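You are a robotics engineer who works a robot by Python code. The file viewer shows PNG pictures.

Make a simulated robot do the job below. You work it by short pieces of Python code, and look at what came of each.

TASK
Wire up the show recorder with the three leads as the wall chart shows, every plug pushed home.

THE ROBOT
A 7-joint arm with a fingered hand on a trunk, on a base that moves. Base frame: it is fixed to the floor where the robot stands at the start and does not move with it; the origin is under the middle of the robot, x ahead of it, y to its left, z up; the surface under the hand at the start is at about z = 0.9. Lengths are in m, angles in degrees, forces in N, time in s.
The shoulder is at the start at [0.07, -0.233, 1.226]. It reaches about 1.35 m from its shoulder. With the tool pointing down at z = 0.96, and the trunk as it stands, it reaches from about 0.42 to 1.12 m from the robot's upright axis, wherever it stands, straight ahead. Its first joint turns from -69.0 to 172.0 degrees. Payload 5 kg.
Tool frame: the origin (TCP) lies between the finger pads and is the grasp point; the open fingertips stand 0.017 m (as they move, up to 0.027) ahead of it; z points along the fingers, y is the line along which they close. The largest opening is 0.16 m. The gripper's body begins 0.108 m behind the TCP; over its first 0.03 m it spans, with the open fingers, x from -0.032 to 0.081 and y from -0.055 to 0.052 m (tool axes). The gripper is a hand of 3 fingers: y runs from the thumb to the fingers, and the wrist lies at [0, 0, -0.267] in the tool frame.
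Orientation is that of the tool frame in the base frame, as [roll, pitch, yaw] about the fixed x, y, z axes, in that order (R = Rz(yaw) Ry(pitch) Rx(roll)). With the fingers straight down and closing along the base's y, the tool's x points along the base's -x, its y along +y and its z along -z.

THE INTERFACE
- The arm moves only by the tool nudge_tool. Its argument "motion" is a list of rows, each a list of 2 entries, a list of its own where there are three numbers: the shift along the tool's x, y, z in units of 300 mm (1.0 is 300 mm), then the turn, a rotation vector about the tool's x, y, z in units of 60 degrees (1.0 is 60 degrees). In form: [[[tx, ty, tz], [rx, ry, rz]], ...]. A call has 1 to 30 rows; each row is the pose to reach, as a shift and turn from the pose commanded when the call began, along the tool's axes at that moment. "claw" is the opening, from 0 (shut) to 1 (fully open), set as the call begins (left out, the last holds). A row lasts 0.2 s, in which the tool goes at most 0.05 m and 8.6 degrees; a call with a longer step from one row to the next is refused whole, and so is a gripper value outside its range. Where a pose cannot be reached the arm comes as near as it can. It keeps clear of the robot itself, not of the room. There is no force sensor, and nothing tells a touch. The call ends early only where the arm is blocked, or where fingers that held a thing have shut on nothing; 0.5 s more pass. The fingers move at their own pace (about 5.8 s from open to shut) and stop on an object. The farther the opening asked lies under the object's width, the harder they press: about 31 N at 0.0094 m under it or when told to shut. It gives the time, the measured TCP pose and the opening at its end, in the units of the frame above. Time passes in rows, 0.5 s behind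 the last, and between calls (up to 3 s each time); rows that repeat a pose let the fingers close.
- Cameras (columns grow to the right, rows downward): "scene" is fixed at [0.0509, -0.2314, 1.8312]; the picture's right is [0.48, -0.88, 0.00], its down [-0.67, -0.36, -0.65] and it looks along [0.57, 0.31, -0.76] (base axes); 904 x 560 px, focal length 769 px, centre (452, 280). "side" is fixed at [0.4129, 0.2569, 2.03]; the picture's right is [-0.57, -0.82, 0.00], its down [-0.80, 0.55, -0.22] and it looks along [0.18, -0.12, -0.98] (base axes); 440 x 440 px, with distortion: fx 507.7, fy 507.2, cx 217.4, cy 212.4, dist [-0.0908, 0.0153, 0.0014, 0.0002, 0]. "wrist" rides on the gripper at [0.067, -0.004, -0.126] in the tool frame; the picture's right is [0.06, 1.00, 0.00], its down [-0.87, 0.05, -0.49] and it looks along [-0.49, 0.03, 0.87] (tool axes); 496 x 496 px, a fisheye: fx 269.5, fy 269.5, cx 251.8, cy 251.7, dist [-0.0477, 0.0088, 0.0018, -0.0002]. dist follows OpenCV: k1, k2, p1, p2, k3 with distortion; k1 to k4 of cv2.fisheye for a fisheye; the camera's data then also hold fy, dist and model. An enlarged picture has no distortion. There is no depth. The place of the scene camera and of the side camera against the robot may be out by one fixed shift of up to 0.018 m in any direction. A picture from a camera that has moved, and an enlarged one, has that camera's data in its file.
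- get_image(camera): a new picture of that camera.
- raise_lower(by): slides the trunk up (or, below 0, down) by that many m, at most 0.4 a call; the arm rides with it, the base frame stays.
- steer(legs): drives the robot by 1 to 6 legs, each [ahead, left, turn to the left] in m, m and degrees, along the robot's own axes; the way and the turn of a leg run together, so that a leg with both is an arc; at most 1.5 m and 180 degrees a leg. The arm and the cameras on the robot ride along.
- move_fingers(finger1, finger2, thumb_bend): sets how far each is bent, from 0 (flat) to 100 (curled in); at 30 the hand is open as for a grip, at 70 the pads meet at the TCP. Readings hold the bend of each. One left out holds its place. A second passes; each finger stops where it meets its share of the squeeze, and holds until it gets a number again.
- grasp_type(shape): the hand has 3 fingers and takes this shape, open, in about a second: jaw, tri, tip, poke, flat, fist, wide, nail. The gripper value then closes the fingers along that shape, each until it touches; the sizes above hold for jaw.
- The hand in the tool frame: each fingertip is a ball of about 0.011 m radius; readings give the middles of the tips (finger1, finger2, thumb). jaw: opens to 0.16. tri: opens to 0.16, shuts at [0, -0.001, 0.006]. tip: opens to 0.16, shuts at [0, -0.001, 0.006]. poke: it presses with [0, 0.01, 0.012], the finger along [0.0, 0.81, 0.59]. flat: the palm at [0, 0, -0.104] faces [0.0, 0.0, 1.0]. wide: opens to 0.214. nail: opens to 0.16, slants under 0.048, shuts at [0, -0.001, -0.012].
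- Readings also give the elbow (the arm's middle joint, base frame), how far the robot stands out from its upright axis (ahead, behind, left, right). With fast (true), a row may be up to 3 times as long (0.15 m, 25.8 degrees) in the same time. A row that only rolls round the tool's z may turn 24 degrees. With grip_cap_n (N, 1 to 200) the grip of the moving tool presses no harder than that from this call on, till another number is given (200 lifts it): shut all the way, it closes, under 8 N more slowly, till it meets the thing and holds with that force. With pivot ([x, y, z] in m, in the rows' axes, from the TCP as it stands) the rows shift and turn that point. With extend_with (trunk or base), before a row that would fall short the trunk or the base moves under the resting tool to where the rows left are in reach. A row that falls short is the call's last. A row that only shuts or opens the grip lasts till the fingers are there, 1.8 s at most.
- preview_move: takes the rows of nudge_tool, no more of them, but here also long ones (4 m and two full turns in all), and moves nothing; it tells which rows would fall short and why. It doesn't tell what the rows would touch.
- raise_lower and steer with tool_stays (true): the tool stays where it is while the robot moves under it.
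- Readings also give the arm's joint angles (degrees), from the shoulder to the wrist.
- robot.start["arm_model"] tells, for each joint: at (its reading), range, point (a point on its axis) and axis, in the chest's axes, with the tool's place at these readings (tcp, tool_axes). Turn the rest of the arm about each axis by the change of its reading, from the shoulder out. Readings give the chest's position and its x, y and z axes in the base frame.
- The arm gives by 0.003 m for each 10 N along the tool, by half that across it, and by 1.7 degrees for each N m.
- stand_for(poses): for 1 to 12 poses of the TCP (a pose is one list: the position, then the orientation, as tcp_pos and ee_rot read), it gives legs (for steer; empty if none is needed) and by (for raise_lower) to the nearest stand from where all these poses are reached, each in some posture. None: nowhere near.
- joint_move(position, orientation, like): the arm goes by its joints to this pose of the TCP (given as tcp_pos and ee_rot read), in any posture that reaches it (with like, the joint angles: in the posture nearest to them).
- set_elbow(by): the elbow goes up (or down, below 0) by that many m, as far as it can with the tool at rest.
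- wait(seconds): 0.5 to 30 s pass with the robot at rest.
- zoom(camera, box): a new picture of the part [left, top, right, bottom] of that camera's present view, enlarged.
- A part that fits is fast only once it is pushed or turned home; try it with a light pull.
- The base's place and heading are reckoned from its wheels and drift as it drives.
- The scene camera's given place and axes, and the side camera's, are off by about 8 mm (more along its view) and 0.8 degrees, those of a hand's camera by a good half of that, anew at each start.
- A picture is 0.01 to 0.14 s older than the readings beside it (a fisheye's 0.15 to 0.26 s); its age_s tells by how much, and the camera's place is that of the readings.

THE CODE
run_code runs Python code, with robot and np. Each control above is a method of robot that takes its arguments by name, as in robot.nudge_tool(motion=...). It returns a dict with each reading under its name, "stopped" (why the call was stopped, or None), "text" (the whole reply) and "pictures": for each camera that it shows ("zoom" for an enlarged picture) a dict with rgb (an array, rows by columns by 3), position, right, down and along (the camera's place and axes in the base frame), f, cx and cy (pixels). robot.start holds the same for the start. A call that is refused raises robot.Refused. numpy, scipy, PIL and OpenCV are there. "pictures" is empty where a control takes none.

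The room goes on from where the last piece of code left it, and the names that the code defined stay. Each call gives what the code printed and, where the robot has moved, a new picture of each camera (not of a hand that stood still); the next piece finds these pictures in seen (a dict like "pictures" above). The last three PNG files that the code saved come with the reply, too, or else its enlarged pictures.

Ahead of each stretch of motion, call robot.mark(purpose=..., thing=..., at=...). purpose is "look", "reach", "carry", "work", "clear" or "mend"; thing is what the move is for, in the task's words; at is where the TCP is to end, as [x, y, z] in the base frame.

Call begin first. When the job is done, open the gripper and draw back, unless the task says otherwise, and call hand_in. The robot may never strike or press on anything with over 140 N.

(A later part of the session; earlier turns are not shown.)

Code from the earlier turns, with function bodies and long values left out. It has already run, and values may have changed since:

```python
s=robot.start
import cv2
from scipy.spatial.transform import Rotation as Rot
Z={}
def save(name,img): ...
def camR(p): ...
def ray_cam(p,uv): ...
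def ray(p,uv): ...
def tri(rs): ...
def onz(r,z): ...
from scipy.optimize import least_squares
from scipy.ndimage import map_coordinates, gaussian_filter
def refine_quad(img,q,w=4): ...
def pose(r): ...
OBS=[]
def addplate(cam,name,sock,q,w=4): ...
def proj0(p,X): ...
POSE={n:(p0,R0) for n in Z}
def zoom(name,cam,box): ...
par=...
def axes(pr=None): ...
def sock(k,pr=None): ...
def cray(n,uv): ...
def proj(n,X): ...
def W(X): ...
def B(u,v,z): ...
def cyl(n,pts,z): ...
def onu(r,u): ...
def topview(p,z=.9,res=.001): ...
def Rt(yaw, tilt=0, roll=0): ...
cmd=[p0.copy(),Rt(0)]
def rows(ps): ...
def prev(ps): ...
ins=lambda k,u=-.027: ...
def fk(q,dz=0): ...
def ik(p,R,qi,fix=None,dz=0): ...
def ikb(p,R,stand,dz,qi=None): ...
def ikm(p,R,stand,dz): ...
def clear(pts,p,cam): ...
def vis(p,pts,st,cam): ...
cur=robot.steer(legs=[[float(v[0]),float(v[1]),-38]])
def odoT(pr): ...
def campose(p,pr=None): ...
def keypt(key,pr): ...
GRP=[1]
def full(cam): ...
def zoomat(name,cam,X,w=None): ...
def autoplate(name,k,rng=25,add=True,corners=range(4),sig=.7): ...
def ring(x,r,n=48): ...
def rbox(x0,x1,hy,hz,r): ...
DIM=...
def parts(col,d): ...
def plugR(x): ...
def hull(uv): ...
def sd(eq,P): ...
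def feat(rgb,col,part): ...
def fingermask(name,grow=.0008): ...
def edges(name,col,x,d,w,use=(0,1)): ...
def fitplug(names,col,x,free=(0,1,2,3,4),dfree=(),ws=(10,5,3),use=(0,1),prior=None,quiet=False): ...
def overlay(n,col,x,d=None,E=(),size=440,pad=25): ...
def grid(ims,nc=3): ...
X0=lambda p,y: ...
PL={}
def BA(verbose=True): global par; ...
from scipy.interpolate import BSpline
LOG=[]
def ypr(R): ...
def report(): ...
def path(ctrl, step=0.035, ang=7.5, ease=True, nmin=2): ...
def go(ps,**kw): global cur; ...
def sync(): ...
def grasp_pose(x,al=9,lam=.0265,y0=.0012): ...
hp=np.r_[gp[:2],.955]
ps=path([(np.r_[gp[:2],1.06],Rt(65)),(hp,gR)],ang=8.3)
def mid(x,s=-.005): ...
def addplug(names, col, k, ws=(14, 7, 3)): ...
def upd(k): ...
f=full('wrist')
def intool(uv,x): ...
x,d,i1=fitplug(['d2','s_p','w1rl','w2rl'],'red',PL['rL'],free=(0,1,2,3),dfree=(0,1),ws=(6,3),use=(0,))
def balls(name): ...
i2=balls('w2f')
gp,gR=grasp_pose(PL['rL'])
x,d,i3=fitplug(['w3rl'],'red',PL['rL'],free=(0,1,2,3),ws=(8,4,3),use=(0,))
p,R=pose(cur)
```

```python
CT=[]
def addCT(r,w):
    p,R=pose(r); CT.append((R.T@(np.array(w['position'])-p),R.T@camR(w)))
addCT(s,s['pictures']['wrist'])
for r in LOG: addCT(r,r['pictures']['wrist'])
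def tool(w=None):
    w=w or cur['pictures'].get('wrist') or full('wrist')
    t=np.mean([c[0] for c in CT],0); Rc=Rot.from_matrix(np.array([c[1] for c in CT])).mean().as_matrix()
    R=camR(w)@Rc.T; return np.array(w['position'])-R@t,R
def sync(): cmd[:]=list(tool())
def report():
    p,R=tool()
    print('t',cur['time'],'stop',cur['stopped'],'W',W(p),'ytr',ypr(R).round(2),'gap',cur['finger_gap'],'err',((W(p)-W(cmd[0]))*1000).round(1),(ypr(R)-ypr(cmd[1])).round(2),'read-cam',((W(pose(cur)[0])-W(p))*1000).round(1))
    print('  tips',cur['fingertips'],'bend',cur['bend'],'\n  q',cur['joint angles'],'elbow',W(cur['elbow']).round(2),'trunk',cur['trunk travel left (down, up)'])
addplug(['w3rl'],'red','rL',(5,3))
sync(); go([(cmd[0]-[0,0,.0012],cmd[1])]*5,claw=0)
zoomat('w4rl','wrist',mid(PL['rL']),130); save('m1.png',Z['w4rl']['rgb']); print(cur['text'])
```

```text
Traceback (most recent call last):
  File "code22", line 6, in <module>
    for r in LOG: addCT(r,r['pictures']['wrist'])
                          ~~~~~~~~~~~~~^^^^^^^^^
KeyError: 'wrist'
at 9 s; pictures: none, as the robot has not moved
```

```python
for n in['w1rl','w2rl','w3rl']:
    p,R=POSE[n]; CT.append((R.T@(np.array(Z[n]['position'])-p),R.T@camR(Z[n])))
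def tool(w=None):
    w=w or full('wrist')
    t=np.mean([c[0] for c in CT],0); Rc=Rot.from_matrix(np.array([c[1] for c in CT])).mean().as_matrix()
    R=camR(w)@Rc.T; return np.array(w['position'])-R@t,R
def sync(): cmd[:]=list(tool())
def report():
    w=full('wrist'); addCT(cur,w); p,R=tool(w)
    print('t',cur['time'],'stop',cur['stopped'],'W',W(p),'ytr',ypr(R).round(2),'gap',cur['finger_gap'],'err',((W(p)-W(cmd[0]))*1000).round(1),(ypr(R)-ypr(cmd[1])).round(2),'read-cam',((W(pose(cur)[0])-W(p))*1000).round(1))
    print('  tips',cur['fingertips'],'bend',cur['bend'],'\n  q',cur['joint angles'],'elbow',W(cur['elbow']).round(2),'trunk',cur['trunk travel left (down, up)'])
addplug(['w3rl'],'red','rL',(5,3))
sync(); go([(cmd[0]-[0,0,.0012],cmd[1])]*5,claw=0)
zoomat('w4rl','wrist',mid(PL['rL']),130); save('m1.png',Z['w4rl']['rgb']); print(cur['text'])
```

```text
w3rl rL d mm [-0.1 -0.2  0. ] yaw 80.0
t 10.8 stop None W [-0.1814  0.4079  0.9177] ytr [88.97 -0.09 -0.3 ] gap 0.0062 err [ 0.9 -1.7  0.3] [-0.06 -0.03 -0.23] read-cam [-0.2  2.4  1.9]
  tips [[0.0153, 0.0107, 0.0069], [-0.0156, 0.0117, 0.0065], [-0.0001, -0.0167, 0.0053]] bend [70.0, 69.0, 67.0] 
  q [126.4, 0.9, -120.4, 122.1, -47.2, 16.4, -8.9] elbow [-0.3   0.09  1.54] trunk [-0.616, 0.324]
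time: 10.8
tcp_pos: [0.5833, 0.2648, 0.9196]
ee_rot: [-179.6, -0.2, -91.1]
finger_gap: 0.0062
shape: jaw
bend: [70.0, 69.0, 67.0]
fingertips: [[0.0153, 0.0107, 0.0069], [-0.0156, 0.0117, 0.0065], [-0.0001, -0.0167, 0.0053]]
joint angles: [126.4, 0.9, -120.4, 122.1, -47.2, 16.4, -8.9]
elbow: [0.3815, -0.009, 1.5432]
joints allow a turn about the tool's z of: [180.0, -170.0]
trunk travel left (down, up): [-0.616, 0.324]
robot x, y, heading: [0.0842, 0.4823, -37.7]
stands out: [0.629, 0.28, 0.28, 0.319]
chest position: [0.0877, 0.4784, 1.226]
chest axes: [[0.7916, -0.6111, -0.0036], [0.6111, 0.7916, 0.0014], [0.002, -0.0033, 1.0]]
at 11 s; pictures: scene, wrist, side, m1.png
```

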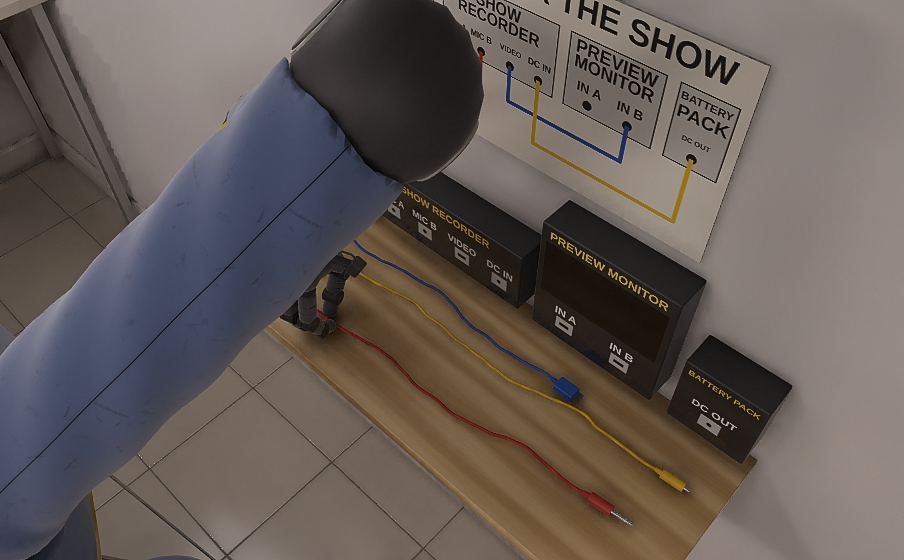

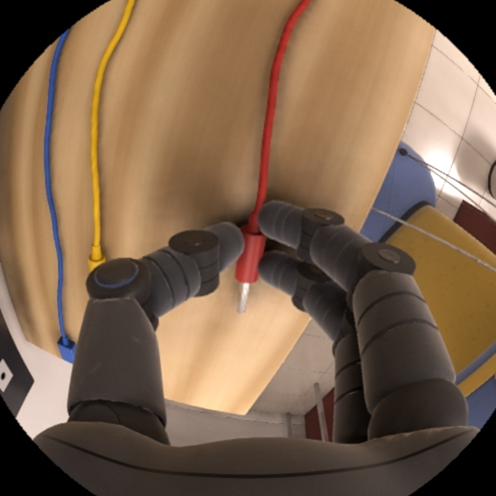

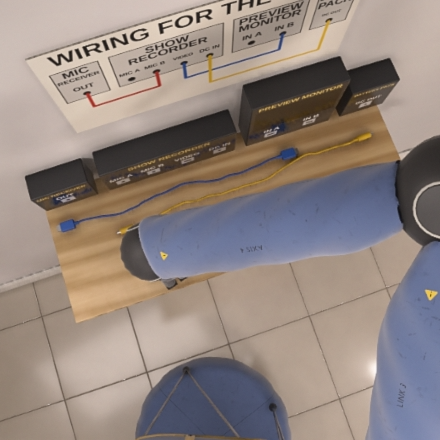

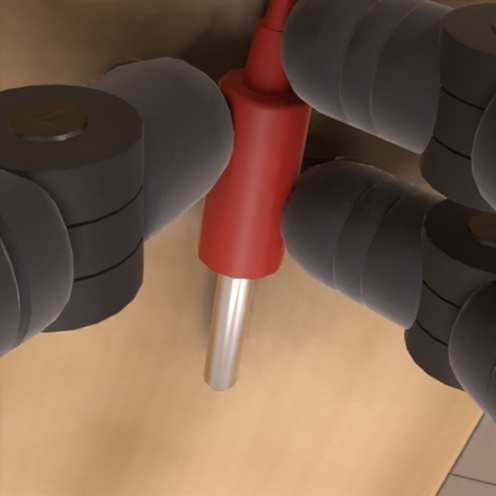

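```python
def edges(name,col,x,d,w,use=(0,)):
    p=Z[name]; R=plugR(x); H=[hull(proj(p,x[:3]+q@R.T)) for q in parts(col,d)]; E=[]; FM=fingermask(name); rgb=p['rgb'].astype(float)
    for k in use:
        F=feat(p['rgb'],col,k); V=H[k][0]; seg=np.roll(V,-1,0)-V; L=np.linalg.norm(seg,axis=1); cs=np.r_[0,np.cumsum(L)]; pts=[]
        for l in np.arange(0,cs[-1],max(4,cs[-1]/120)):
            i=np.searchsorted(cs,l,'right')-1; t=seg[i]/L[i]; q=V[i]+t*(l-cs[i]); n=np.array([t[1],-t[0]])
            if any(sd(H[j][1],q[None])[0]<3 for j in range(3) if j!=k and not(j==1 and p['cam']=='wrist' and 'tips' in p)) or any(sd(e,q[None])[0]<0 for e in FM): continue
            if not(w<q[0]<F.shape[1]-w and w<q[1]<F.shape[0]-w): continue
            ss=np.arange(-w,w+.01,.25); xy=q+ss[:,None]*n
            v=np.stack([map_coordinates(F[...,c],[xy[:,1],xy[:,0]],order=1) for c in range(F.shape[2])],-1)
            dv=gaussian_filter(np.gradient(v,axis=0),(2,0))*4; g=-dv[:,0] if k==0 else np.linalg.norm(dv-.7*dv.mean(1,keepdims=True),axis=1)
            j=g.argmax()
            if g[j]>2 and 0<j<len(ss)-1: pts.append(xy[j])
        E.append((k,np.array(pts).reshape(-1,2)))
    return E
def held(name,cam,X,w=None):
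    p=zoomat(name,cam,X,w); POSE[name]=tool(); p['tips']=np.array(cur['fingertips'])+[0,DY,0]; return p
DY=.0025
Z['w4rl']['tips']=np.array(cur['fingertips'])+[0,DY,0]; POSE['w4rl']=tool()
x,d,i1=fitplug(['w4rl'],'red',PL['rL'],free=(0,1,2,3),ws=(14,8,4,3),use=(0,))
x2,d,i2=fitplug(['w4rl'],'red',x,free=(0,1,2,3,4),ws=(4,3),use=(0,))
p,R=tool(); print('front in tool',R.T@(x[:3]-p))
zoomat('w4y','wrist',mid(PL['yL'],-.03)); i3=[overlay('w4y','yellow',PL['yL'],pad=60)]
zoomat('s4','scene',p)
for t in cur['fingertips']: print(proj('s4',p+R@t))
save('m1.png',grid(i1+i2+i3)); save('m2.png',np.uint8(255*(Z['s4']['rgb']/255)**.6))
for c in CT: print(c[0],Rot.from_matrix(c[1]).as_euler('xyz',degrees=True))
```

```text
red front [0.5858 0.2915 0.9024] W [-0.1862  0.4367  0.9024] ypr [83.4  0.   0. ] dims [0.0074 0.0325 0.0031 0.03  ] med 0.24 n 17
Traceback (most recent call last):
  File "code24", line 22, in <module>
    x2,d,i2=fitplug(['w4rl'],'red',x,free=(0,1,2,3,4),ws=(4,3),use=(0,))
            ~~~~~~~^^^^^^^^^^^^^^^^^^^^^^^^^^^^^^^^^^^^^^^^^^^^^^^^^^^^^
  File "code17", line 50, in fitplug
    E={n:edges(n,col,x,d,w,use if w<=5 else (0,)) for n in names}; x0=x.copy(); d0=d.copy()
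         ~~~~~^^^^^^^^^^^^^^^^^^^^^^^^^^^^^^^^^^^
  File "code24", line 7, in edges
    i=np.searchsorted(cs,l,'right')-1; t=seg[i]/L[i]; q=V[i]+t*(l-cs[i]); n=np.array([t[1],-t[0]])
                                         ~~~^^^
IndexError: index 54 is out of bounds for axis 0 with size 54
at 11 s; pictures: none, as the robot has not moved
```

```python
SPH=rbox(-1,1,1,1,1)
def fingermask(name,grow=.0002):
    p=Z[name]; out=[]
    if 'tips' not in p: return out
    P,R=POSE[name]
    for t,sg in zip(p['tips'],(1,1,-.6)):
        c=np.array(t); c1=c+[0,.018*sg,-.022]; c2=np.array([c[0],.048*np.sign(sg),-.058])
        out.append(hull(proj(p,P+np.vstack([c+SPH*(.011+grow),c1+SPH*(.0125+grow)])@R.T))[1])
        out.append(hull(proj(p,P+np.vstack([c2+SPH*(.014+grow),c1+SPH*(.0125+grow)])@R.T))[1])
    return out
def edges(name,col,x,d,w,use=(0,)):
    p=Z[name]; R=plugR(x); H=[hull(proj(p,x[:3]+q@R.T)) for q in parts(col,d)]; E=[]; FM=fingermask(name)
    behind=(x[:3]-campose(p)[0])@R[:,0]>0
    for k in use:
        F=feat(p['rgb'],col,k); V=H[k][0]; seg=np.roll(V,-1,0)-V; L=np.linalg.norm(seg,axis=1); cs=np.r_[0,np.cumsum(L)]; pts=[]
        for l in np.arange(0,cs[-1]-.5,max(3,cs[-1]/140)):
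            i=np.searchsorted(cs,l,'right')-1; t=seg[i]/L[i]; q=V[i]+t*(l-cs[i]); n=np.array([t[1],-t[0]])
            if any(sd(H[j][1],q[None])[0]<3 for j in range(3) if j!=k and not(j==1 and behind)) or any(sd(e,q[None])[0]<0 for e in FM): continue
            if not(w<q[0]<F.shape[1]-w and w<q[1]<F.shape[0]-w): continue
            ss=np.arange(-w,w+.01,.25); xy=q+ss[:,None]*n
            v=np.stack([map_coordinates(F[...,c],[xy[:,1],xy[:,0]],order=1) for c in range(F.shape[2])],-1)
            dv=gaussian_filter(np.gradient(v,axis=0),(2,0))*4; g=-dv[:,0] if k==0 else np.linalg.norm(dv-.7*dv.mean(1,keepdims=True),axis=1)
            j=g.argmax()
            if g[j]>2 and 0<j<len(ss)-1: pts.append(xy[j])
        E.append((k,np.array(pts).reshape(-1,2)))
    return E
x,d,i1=fitplug(['w4rl'],'red',PL['rL'],free=(0,1,3),ws=(14,8,4,3),use=(0,))
x2,d,i2=fitplug(['w4rl'],'red',x,free=(0,1,2,3,4),ws=(4,3),use=(0,))
p,R=tool(); print('front in tool',R.T@(x[:3]-p))
zoomat('w4y','wrist',mid(PL['yL'],-.03)); i3=[overlay('w4y','yellow',PL['yL'],pad=60)]
zoomat('s4','scene',p)
for t in cur['fingertips']: print(proj('s4',p+R@t))
save('m1.png',grid(i1+i2+i3)); save('m2.png',np.uint8(255*(Z['s4']['rgb']/255)**.6))
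for c in CT: print(c[0],Rot.from_matrix(c[1]).as_euler('xyz',degrees=True))
```

```text
red front [0.5858 0.2878 0.9076] W [-0.1852  0.4331  0.9076] ypr [83.9  0.   0. ] dims [0.0074 0.0325 0.0031 0.03  ] med 0.41 n 57
red front [0.5859 0.2894 0.9058] W [-0.1855  0.4347  0.9058] ypr [84.1  3.1  0. ] dims [0.0074 0.0325 0.0031 0.03  ] med 0.25 n 76
front in tool [-0.0241 -0.0021  0.0095]
[483.5838 350.26  ]
[379.6556 305.858 ]
[493.7823 247.2491]
[ 0.0661 -0.0054 -0.1284] [-29.4401  -0.0289  86.5026]
[ 0.0654 -0.0037 -0.1278] [-29.3946  -0.1822  86.375 ]
[ 0.065  -0.0043 -0.1268] [-29.3852   0.0208  86.45  ]
[ 0.0651 -0.0036 -0.1277] [-29.4748   0.1089  86.3988]
[ 0.0686 -0.0041 -0.1251] [-29.5675   0.0961  86.3431]
at 11 s; pictures: m1.png, m2.png
```

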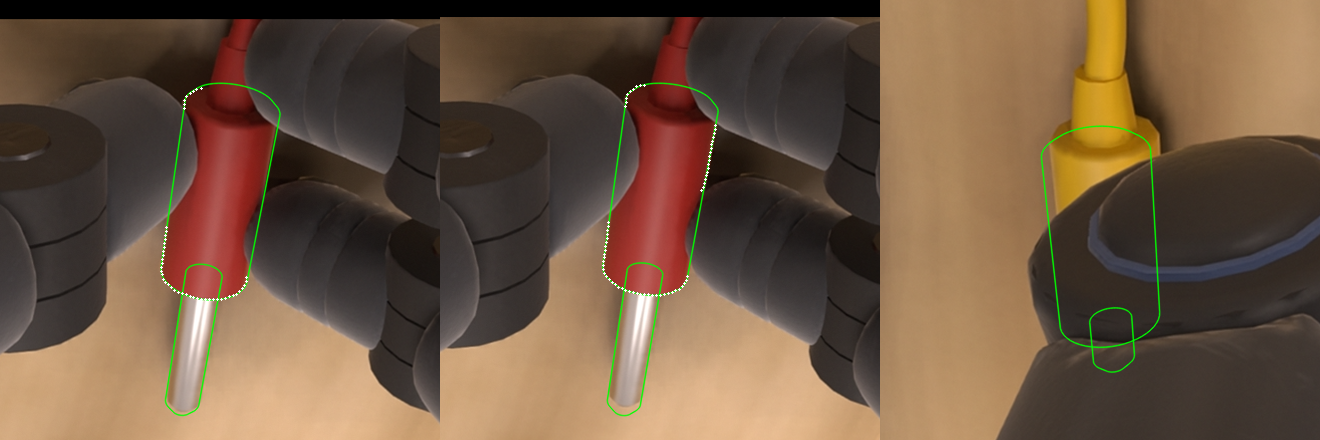

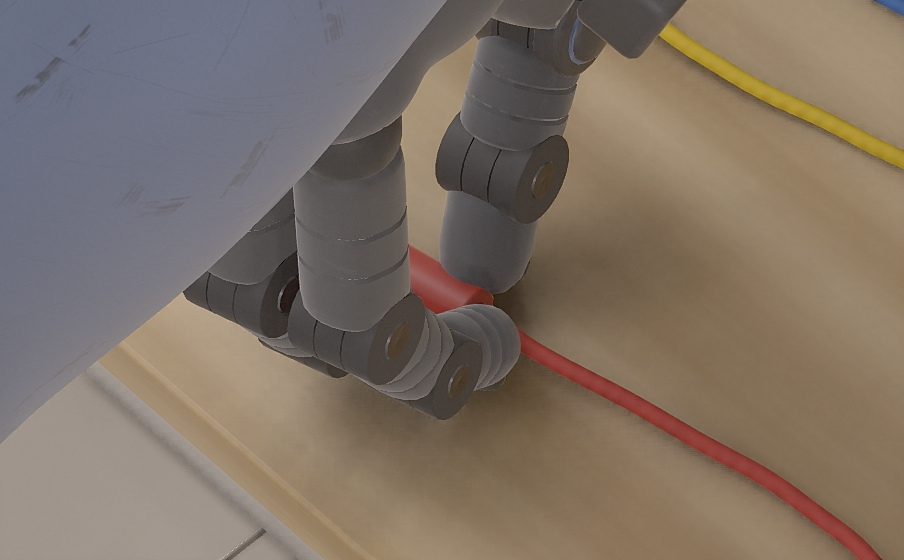

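```python
Z['s4']['tips']=np.array(cur['fingertips']); POSE['s4']=tool()
zoomat('w4OUT','wrist',sock('OUT')); i0=autoplate('w4OUT','OUT',25,add=False)
print(tri([cray('s4',(487,248)),cray('w4rl',(168,125))]),tri([cray('s4',(477,348)),cray('w4rl',(347,52))]))
x3,d,i2=fitplug(['w4rl','s4'],'red',x2,free=(0,1,2,3,4),ws=(8,4,3),use=(0,))
save('m1.png',grid(i2+[i0]))
```

```text
w4OUT OUT shift [ 6.2 -6.3] score 50.0 shape 1.3
(array([0.5973, 0.2621, 0.9142]), [0.0015, 0.0015]) (array([0.5712, 0.2491, 0.9118]), [0.0006, 0.0006])
red front [0.5859 0.2886 0.9068] W [-0.1854  0.434   0.9068] ypr [84.2  2.5  0. ] dims [0.0074 0.0325 0.0031 0.03  ] med 0.36 n 91
at 11 s; pictures: m1.png
```

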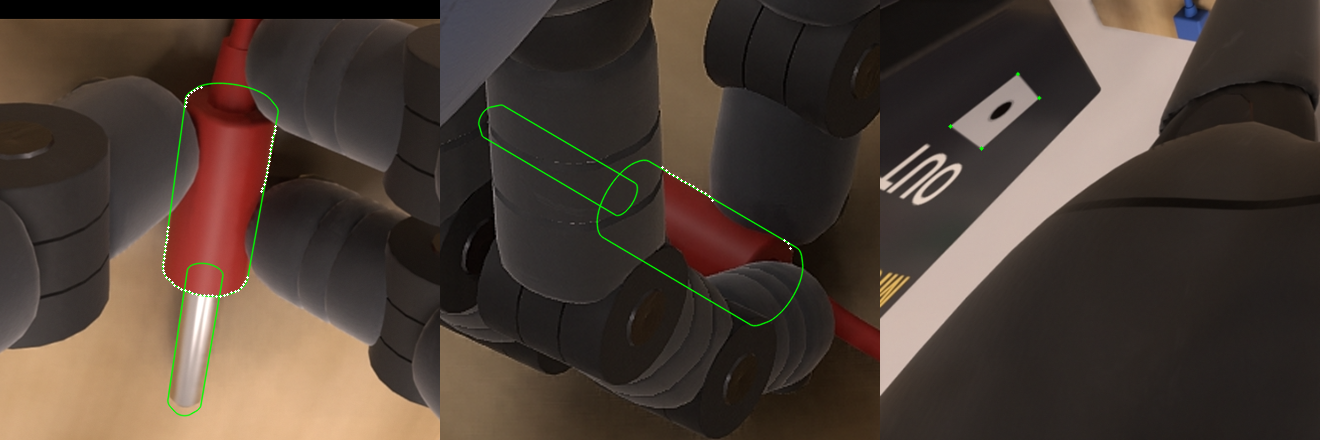

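```python
def x2T(x): return x[:3].copy(),plugR(x)
def T2x(p,R):
    e=Rot.from_matrix(R).as_euler('ZYX'); return np.r_[p,e[0],-e[1],e[2]]
def set_inhand(x):
    global IH
    p,R=tool(); IH=(R.T@(x[:3]-p),R.T@plugR(x)); e=T2x(IH[0],np.diag([-1,1,-1.])@IH[1]); print('in hand',IH[0],np.degrees(e[3:]).round(1))
def pred():
    p,R=tool(); return T2x(p+R@IH[0],R@IH[1])
set_inhand(x3)
robot.mark(purpose='carry',thing='red lead plug to mic receiver OUT',at=list(map(float,sock('OUT')-axes()[0]*.065+[0,0,.01])))
c0=cmd[0].copy(); go([(c0+[0,0,z],cmd[1]) for z in(.003,.009,.018,.03,.04,.045)])
held('w5','wrist',mid(pred(),0),130); held('s5','scene',mid(pred()))
x,d,i=fitplug(['w5'],'red',pred(),free=(0,1,2,3,4),ws=(12,8,4,3),use=(0,),prior=(pred(),np.array([.002]*3+[.1]*3))); set_inhand(x)
save('m1.png',grid(i+[overlay('s5','red',x)]))
```

```text
in hand [-0.0249 -0.0022  0.0103] [-4.8  2.6  0.2]
t 12.6 stop None W [-0.1849  0.4092  0.9607] ytr [88.99 -0.12  0.03] gap 0.0049 err [-2.6 -0.4 -1.7] [-0.04 -0.06  0.09] read-cam [0.2 1.6 0.1]
  tips [[0.0146, 0.0124, 0.0062], [-0.0154, 0.0131, 0.0068], [0.0005, -0.016, 0.0057]] bend [69.0, 68.0, 68.0] 
  q [129.8, 2.3, -118.2, 122.3, -48.0, 20.9, -8.9] elbow [-0.33  0.09  1.57] trunk [-0.616, 0.324]
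red front [0.5818 0.2897 0.9481] W [-0.1896  0.4338  0.9481] ypr [82.6  0.4  0.3] dims [0.0074 0.0325 0.0031 0.03  ] med 0.21 n 81
in hand [-0.0251 -0.0016  0.0126] [-6.4  0.6  0.2]
at 13 s; pictures: scene, wrist, side, m1.png
```

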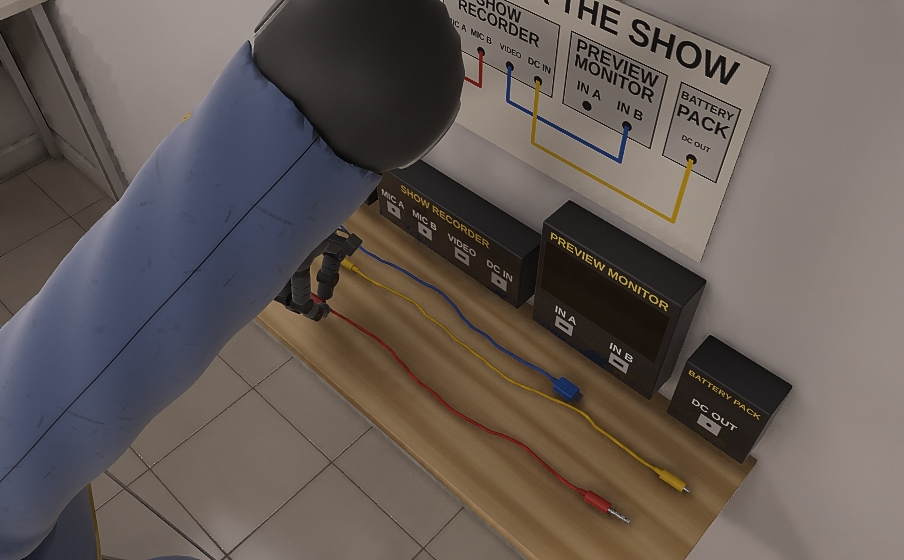

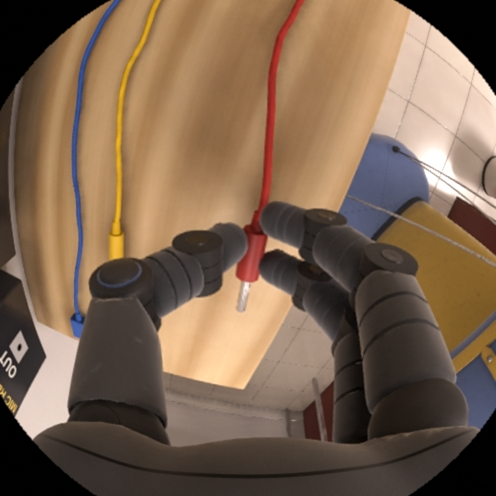

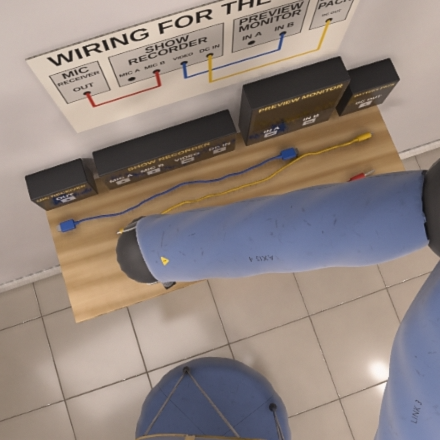

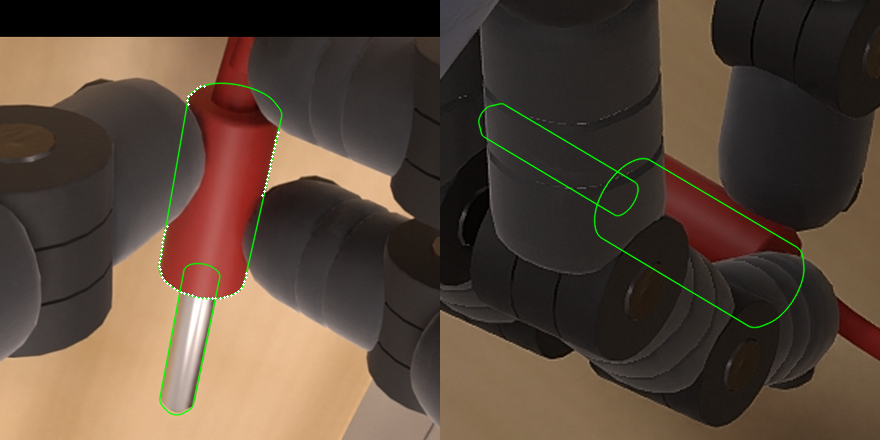

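```python
def tool_for(k,u,dv=0,dz=0):
    n,t,z=axes(); F=sock(k)+n*u+t*dv+z*dz; Rp=Rot.from_euler('z',par['wall'][0]).as_matrix(); R=Rp@IH[1].T
    return F-R@IH[0],R
tp,tR=tool_for('OUT',-.042); print(W(tp),ypr(tR))
ps=path([(B(-.18,.50,1.0),Rt(55)),(B(-.12,.562,tp[2]),Rt(0)),(tp,tR)],step=.025,ang=7); print(len(ps),prev(ps))
go(ps,grip_cap_n=16)
held('w6','wrist',mid(pred(),.015),130); i0=autoplate('w6','OUT',40,add=False)
x,d,i=fitplug(['w6'],'red',pred(),free=(0,1,2,3,4),ws=(12,8,4,3),use=(0,),prior=(pred(),np.array([.002]*3+[.1]*3))); set_inhand(x)
held('d6b','side',mid(x,.02)); held('s6','scene',mid(x,.02))
save('m1.png',grid(i+[i0,Z['d6b']['rgb']]))
```

```text
[-0.067   0.5624  0.9974] [-9.0088 -0.5901 -0.1815]
17 every row is in reach
fingertips at the last pose, as now bent (base frame): [[0.72, 0.396, 0.99], [0.75, 0.392, 0.988], [0.731, 0.366, 0.991]]
t 16.3 stop None W [-0.0669  0.5629  0.995 ] ytr [-9.33 -0.52 -0.47] gap 0.0049 err [ 0.1  0.4 -2.4] [-0.32  0.07 -0.29] read-cam [-1.4  1.1  0.6]
  tips [[0.0146, 0.0124, 0.0062], [-0.0154, 0.0131, 0.0068], [0.0005, -0.016, 0.0057]] bend [70.0, 68.0, 68.0] 
  q [122.0, -11.1, -107.4, 96.9, -62.9, 28.5, 81.4] elbow [-0.25  0.2   1.5 ] trunk [-0.616, 0.324]
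w6 OUT shift [4.1 6. ] score 50.0 shape 1.4
red front [0.7597 0.3752 0.9814] W [-0.0407  0.5636  0.9814] ypr [-16.1   2.3  -0.3] dims [0.0074 0.0325 0.0031 0.03  ] med 0.25 n 79
in hand [-0.0262 -0.002   0.0134] [-6.8  2.8  0.2]
at 16 s; pictures: scene, wrist, side, m1.png
```

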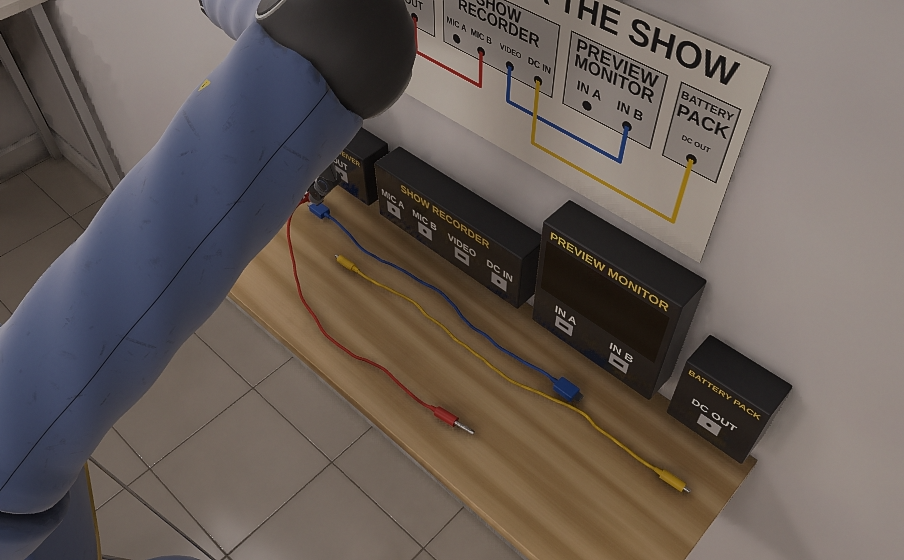

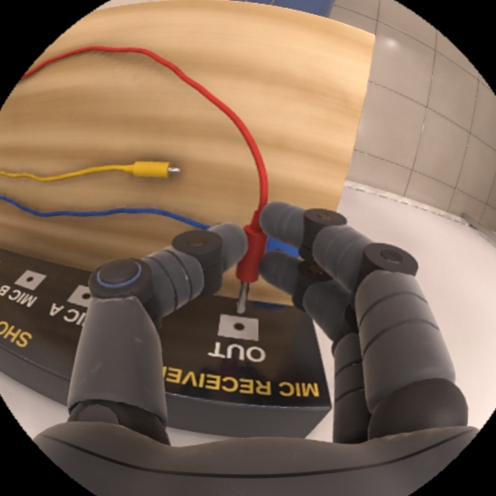

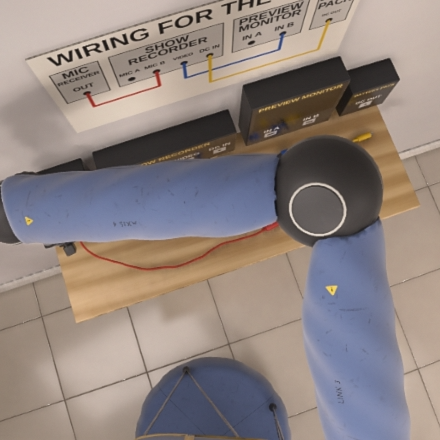

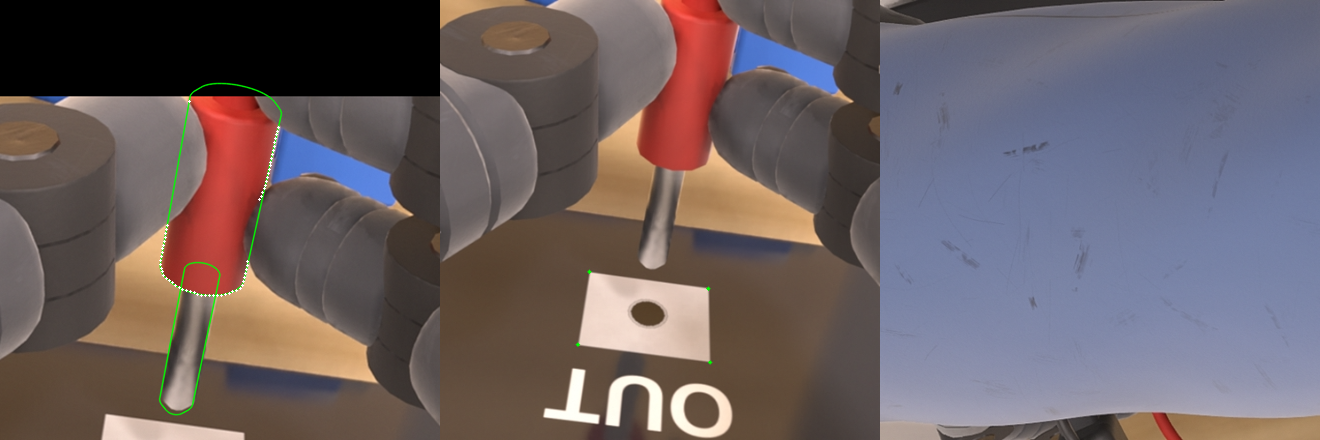

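```python
def localize(names):
    # fit only this group's pose error from its tie points
    g='G%d'%GRP[0]; par.setdefault(g,np.zeros(6)); ob=[o for o in OBS if Z[o[1]].get('grp')==GRP[0]]
    def res(e):
        par[g]=e; return np.r_[np.concatenate([(proj(o[1],keypt(o[3],par))-o[2])/(o[4]*Z[o[1]]['f']) for o in ob]),e[:3]/.0015,e[3:]/.003]
    so=least_squares(res,par[g].copy(),x_scale=.001,loss='soft_l1'); par[g]=so.x; print(g,so.x*1000,'+-',(np.sqrt(np.diag(np.linalg.inv(so.jac.T@so.jac)))*1000).round(2),'rms',np.sqrt(np.mean(so.fun[:-6]**2)).round(2))
def BA(verbose=False):
    global par
    keys=list(par); sz=np.cumsum([0]+[len(par[k]) for k in keys])
    un=lambda x:{k:x[sz[i]:sz[i+1]] for i,k in enumerate(keys)}
    D=np.array([ray_cam(Z[o[1]],o[2]) for o in OBS]); SG=np.array([o[4] for o in OBS]); names=list({o[1] for o in OBS})
    ni=np.array([names.index(o[1]) for o in OBS]); ks=[];ki=[]
    for o in OBS:
        k=o[3]; j=None if k[0]=='abs' else next((i for i,q in enumerate(ks) if q[0]!='abs' and q==k),None)
        if j is None: ks.append(k); j=len(ks)-1
        ki.append(j)
    def res(x):
        pr=un(x); cp=[campose(Z[n],pr) for n in names]; O=np.array([c[0] for c in cp])[ni]; RR=np.array([c[1] for c in cp])[ni]
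        X=np.array([keypt(k,pr) for k in ks])[ki]
        V=np.einsum('ni,nij->nj',X-O,RR); V/=np.linalg.norm(V,axis=1)[:,None]
        r=[((V-D)/SG[:,None]).ravel()]
        for c,a,b in(('scene',.012,.012),('side',.012,.012),('wrist',.003,.006)): r+=[pr[c][:3]/a,pr[c][3:]/b]
        for k in keys:
            if k[0]=='G': r+=[pr[k][:3]/.001,pr[k][3:]/.002]
        return np.concatenate(r)
    sol=least_squares(res,np.concatenate([par[k] for k in keys]),loss='soft_l1',f_scale=2,x_scale=.001,max_nfev=15,ftol=1e-4)
    par={k:v.copy() for k,v in un(sol.x).items()}; sdv=un(np.sqrt(np.diag(np.linalg.pinv(sol.jac.T@sol.jac))))
    rr=np.linalg.norm(sol.fun[:3*len(OBS)].reshape(-1,3),axis=1)
    bad={n:round(float(np.mean([r for r,o in zip(rr,OBS) if o[1]==n])),1) for n in sorted(names)}
    print('bad',{k:v for k,v in bad.items() if v>1.2})
    for k in keys:
        if (verbose and k[0] not in'F') or k in('wall','wrist','plate','G%d'%GRP[0]):print(k,par[k],'+-',sdv[k])
def tool(w=None):
    # tool pose that goes with the localised wrist picture
    w=w or full('wrist'); o,Rc=campose(w)
    e=par['wrist']; Rn=Rc@cv2.Rodrigues(e[3:])[0].T; on=o-Rn@e[:3]
    t=np.mean([c[0] for c in CT],0); Rm=Rot.from_matrix(np.array([c[1] for c in CT])).mean().as_matrix()
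    R=Rn@Rm.T; return on-R@t,R
ims=[]
for k in['OUT','MICB']:
    zoomat('w6'+k,'wrist',sock(k)); ims.append(autoplate('w6'+k,k,30))
zoomat('w6y','wrist',mid(PL['yL'],-.016)); ims+=addplug(['w6y'],'yellow','yL')
BA(True)
for k in['yL','yR','bR','bL']: upd(k)
held('w6a','wrist',mid(pred(),-.014)); held('w6b','wrist',mid(pred(),.02)); held('w6c','wrist',sock('OUT')+[0,0,.02],150)
x,d,i=fitplug(['w6a'],'red',pred(),free=(0,1,2,3,4),ws=(12,6,4),use=(0,)); set_inhand(x); print('tip',W(mid(x,.03))-W(sock('OUT')))
save('m1.png',grid(ims+i+[Z['w6b']['rgb'],Z['w6c']['rgb']])); save('m2.png',np.uint8(255*(Z['s6']['rgb']/255)**.6))
```

```text
w6OUT OUT shift [6.6 9.3] score 50.0 shape 2.0
w6MICB MICB shift [7.3 3.3] score 50.0 shape 1.0
w6y yL d mm [1.9 1.9 0. ] yaw 77.6
bad {}
scene [0.0005 0.0015 0.0024 0.0027 0.0033 0.0147] +- [0.003  0.0018 0.0027 0.0018 0.0028 0.0029]
side [-0.0024 -0.0004  0.0073 -0.0046  0.0014 -0.0074] +- [0.002  0.0022 0.0023 0.0023 0.002  0.0034]
wrist [-0.0005 -0.004  -0.0005  0.0014 -0.0027  0.0016] +- [0.0007 0.0009 0.001  0.0025 0.0022 0.0031]
wall [-0.272   0.6733  0.9836] +- [0.0037 0.0016 0.0012]
plate [0.0142 0.0112] +- [0.     0.0001]
v [ 0.5662  0.4436  0.3752  0.2989  0.2265  0.109   0.0187 -0.1169] +- [0.0023 0.0022 0.0022 0.0022 0.0022 0.0023 0.0023 0.0025]
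odo [-0.0051 -0.0086 -0.0034] +- [0.0011 0.0009 0.0027]
G0 [ 0.0007 -0.0003 -0.0004 -0.0009 -0.0006 -0.0008] +- [0.0008 0.0008 0.0007 0.0018 0.0017 0.0019]
G1 [ 0.0005  0.0004  0.0007 -0.0008 -0.0007  0.0024] +- [0.0009 0.0008 0.0007 0.0017 0.0017 0.0016]
G2 [ 0.0001 -0.0003 -0.0006  0.0005  0.0003  0.0003] +- [0.0007 0.0008 0.0008 0.0019 0.0019 0.0017]
G3 [ 0.0002 -0.0001 -0.0001  0.0001 -0.0001  0.    ] +- [0.0007 0.0008 0.0009 0.0019 0.002  0.002 ]
G6 [-0.0008  0.      0.0002  0.0012  0.0008 -0.0015] +- [0.0009 0.0008 0.0006 0.0019 0.0017 0.0015]
red front [0.7583 0.3748 0.9822] W [-0.0436  0.5647  0.9822] ypr [-16.3   3.5  -0.3] dims [0.0074 0.0325 0.0031 0.03  ] med 0.38 n 78
in hand [-0.0258 -0.0027  0.0128] [-7.1  4.   0.3]
tip [-0.0136 -0.0018  0.0004]
Traceback (most recent call last):
  File "code29", line 48, in <module>
    save('m1.png',grid(ims+i+[Z['w6b']['rgb'],Z['w6c']['rgb']])); save('m2.png',np.uint8(255*(Z['s6']['rgb']/255)**.6))
                  ~~~~^^^^^^^^^^^^^^^^^^^^^^^^^^^^^^^^^^^^^^^^^
  File "code17", line 75, in grid
    return np.vstack([np.hstack(ims[i:i+nc]) for i in range(0,len(ims),nc)])
                      ~~~~~~~~~^^^^^^^^^^^^^
ValueError: all the input array dimensions except for the concatenation axis must match exactly, but along dimension 0, the array at index 0 has size 496 and the array at index 2 has size 440
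at 16 s; pictures: 117_zoom.png, 121_zoom.png, 124_zoom.png
```

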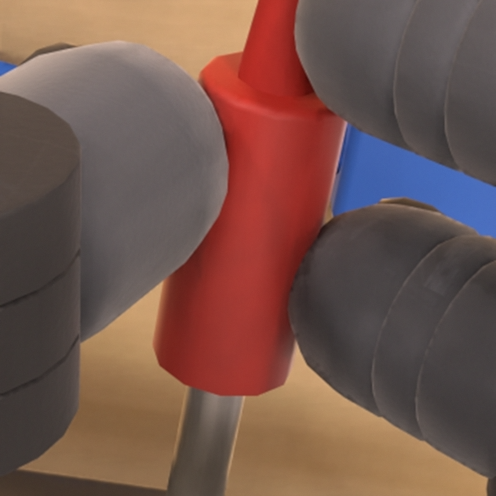

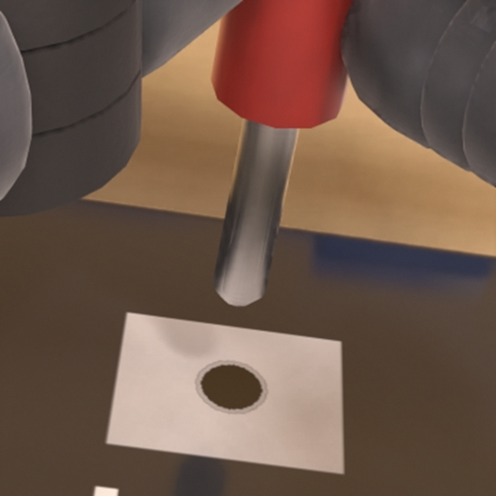

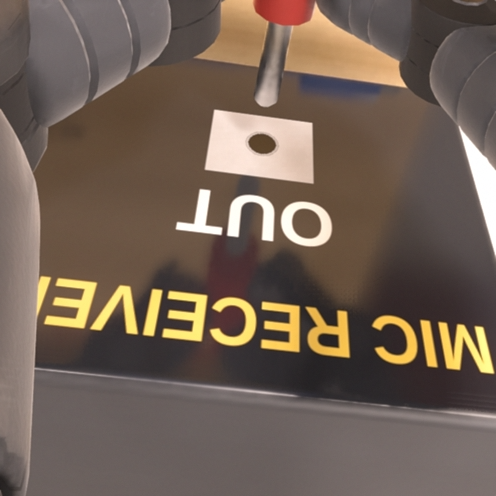

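```python
def grid(ims,nc=3,sz=440):
    ims=[cv2.resize(i,(sz,sz),interpolation=cv2.INTER_CUBIC) for i in ims]
    while len(ims)%nc and len(ims)>nc: ims.append(ims[0]*0)
    return np.vstack([np.hstack(ims[i:i+nc]) for i in range(0,len(ims),nc)])
def mirror(X): return X-2*W(X)[...,:1]*axes()[0]
def draw(n,col,x,crop=None,size=660,gain=None,k=None,dots=True):
    im=Z[n]['rgb'].astype(float); H,Wd=im.shape[:2]; l,t,w=crop or (0,0,min(H,Wd)); kk=size/w
    im=cv2.warpAffine(gaussian_filter(im,(.6,.6,0)),np.array([[kk,0,-kk*l],[0,kk,-kk*t]]),(size,size),flags=cv2.INTER_CUBIC)
    if gain: im=(im-gain[0])/(gain[1]-gain[0])*255
    im=np.uint8(np.clip(im,0,255)); R=plugR(x)
    def dr(V,c):
        V=(V-[l,t])*kk; V=np.vstack([V,V[:1]]); cs=np.r_[0,np.cumsum(np.linalg.norm(np.diff(V,axis=0),axis=1))]
        for q in np.arange(0,cs[-1],7): cv2.circle(im,(int(round(np.interp(q,cs,V[:,0]))),int(round(np.interp(q,cs,V[:,1])))),1,c,-1)
    if dots:
        for q in parts(col,DIM[col])[:2]:
            X=x[:3]+q@R.T; n_=axes()[0]; X=X-np.maximum(W(X)[:,:1],0)*n_
            dr(hull(proj(n,X))[0],(0,255,0)); dr(hull(proj(n,mirror(X)))[0],(0,200,255))
    return im
for uv in [(195,383),(268,390),(201,384),(262,389),(231.5,386.5),(233,360),(230,414)]: print(((W(onu(cray('w6b',uv),0))-W(sock('OUT')))*1000).round(2))
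save('m1.png',grid([draw('w6b','red',x,(110,255,240)),draw('w6c','red',x,(140,160,220),gain=(20,110)),draw('w6a','red',x),draw('w6b','red',x,(110,255,240),gain=(170,235),dots=False)],2,600))
uv=proj('s6',mid(x,.02)); save('m2.png',draw('s6','red',x,(uv[0]-130,uv[1]-130,260),gain=(0,170)))
```

```text
[-0.   -4.43 -0.28]
[ 0.    4.71 -0.74]
[-0.   -3.68 -0.24]
[-0.    3.95 -0.77]
[ 0.    0.13 -0.51]
[-0.    0.08 -5.09]
[-0.    0.18  4.04]
at 16 s; pictures: m1.png, m2.png
```

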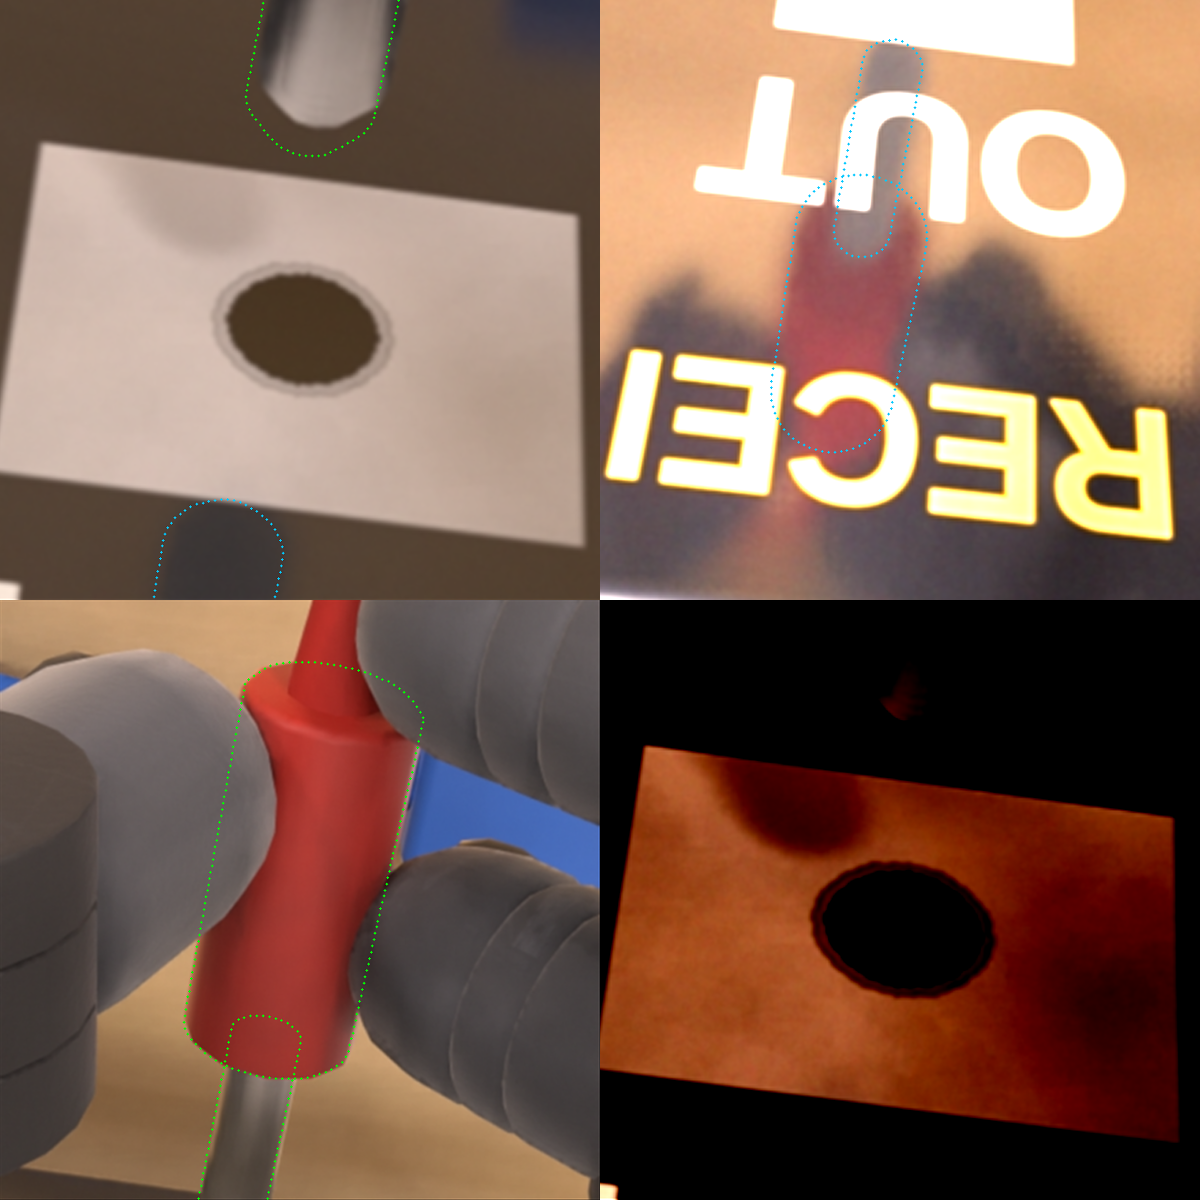

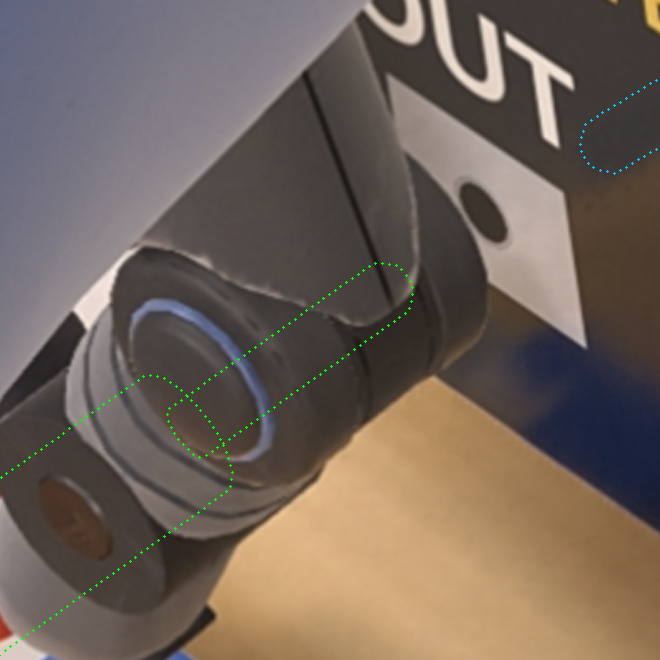

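```python
def fit2(names,col,x,extra=(),free=(0,1,2,3,4),ws=(8,4),prior=None,k=None):
    x=np.array(x,float); d=DIM[col]; free=list(free); pp=parts(col,d)
    for w in ws:
        E={n:edges(n,col,x,d,w) for n in names}; x0=x.copy()
        def res(y):
            x[free]=y; R=plugR(x); r=[(x-x0)/np.array([.02]*3+[.3]*3)]
            if prior is not None: r.append((x-prior[0])/prior[1])
            for n in names:
                for kk,e in E[n]:
                    if len(e): r.append(sd(hull(proj(n,x[:3]+pp[kk]@R.T))[1],e)/2)
            for n,part,mir,pts,sg in extra:
                X=x[:3]+pp[part]@R.T; r.append(sd(hull(proj(n,mirror(X) if mir else X))[1],np.array(pts,float))/sg)
            return np.concatenate(r)
        so=least_squares(res,x[free],loss='soft_l1',f_scale=1,x_scale=.001); res(so.x)
    ne=sum(len(e[3]) for e in extra)
    print(col,'W',W(x[:3]),'yaw-psi,p,r',np.degrees(x[3:]-[par['wall'][0],0,0]).round(1),'extra',so.fun[len(so.fun)-ne:].round(1),'sd',(np.sqrt(np.diag(np.linalg.inv(so.jac.T@so.jac)))*1000).round(1))
    if k: print('   front-sock',((W(x[:3])-W(sock(k)))*1000).round(1),'tip-sock',((W(mid(x,d[3]))-W(sock(k)))*1000).round(1))
    return x
ex=[('w6b',1,0,[(239,306),(228,303),(252,303)],1)]
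xa=fit2(['w6a'],'red',x,ex,k='OUT')
xb=fit2(['w6a'],'red',x,ex+[('w6b',1,1,[(202,453)],3)],k='OUT'); set_inhand(xb)
save('m1.png',grid([draw('w6b','red',xb,(110,255,240)),draw('w6c','red',xb,(140,160,220),gain=(20,110)),draw('w6a','red',xb),draw('w6b','red',xb,(150,400,96),gain=(40,90),dots=False)],2,600))
```

```text
red W [-0.0441  0.5647  0.9824] yaw-psi,p,r [ 0.   0.1 -0.3] extra [-0.2 -0.5  1. ] sd [0.3 0.1 0.4 2.8 5.1]
   front-sock [-44.1  -1.4  -1.3] tip-sock [-14.1  -1.4  -1.2]
red W [-0.0443  0.5647  0.9826] yaw-psi,p,r [ 0.  -0.  -0.3] extra [-0.3 -0.5  0.9 -0.7] sd [0.2 0.1 0.3 2.8 4.9]
   front-sock [-44.3  -1.4  -1. ] tip-sock [-14.3  -1.4  -1. ]
in hand [-0.0251 -0.0025  0.0123] [-6.3  0.5  0.2]
at 16 s; pictures: m1.png
```

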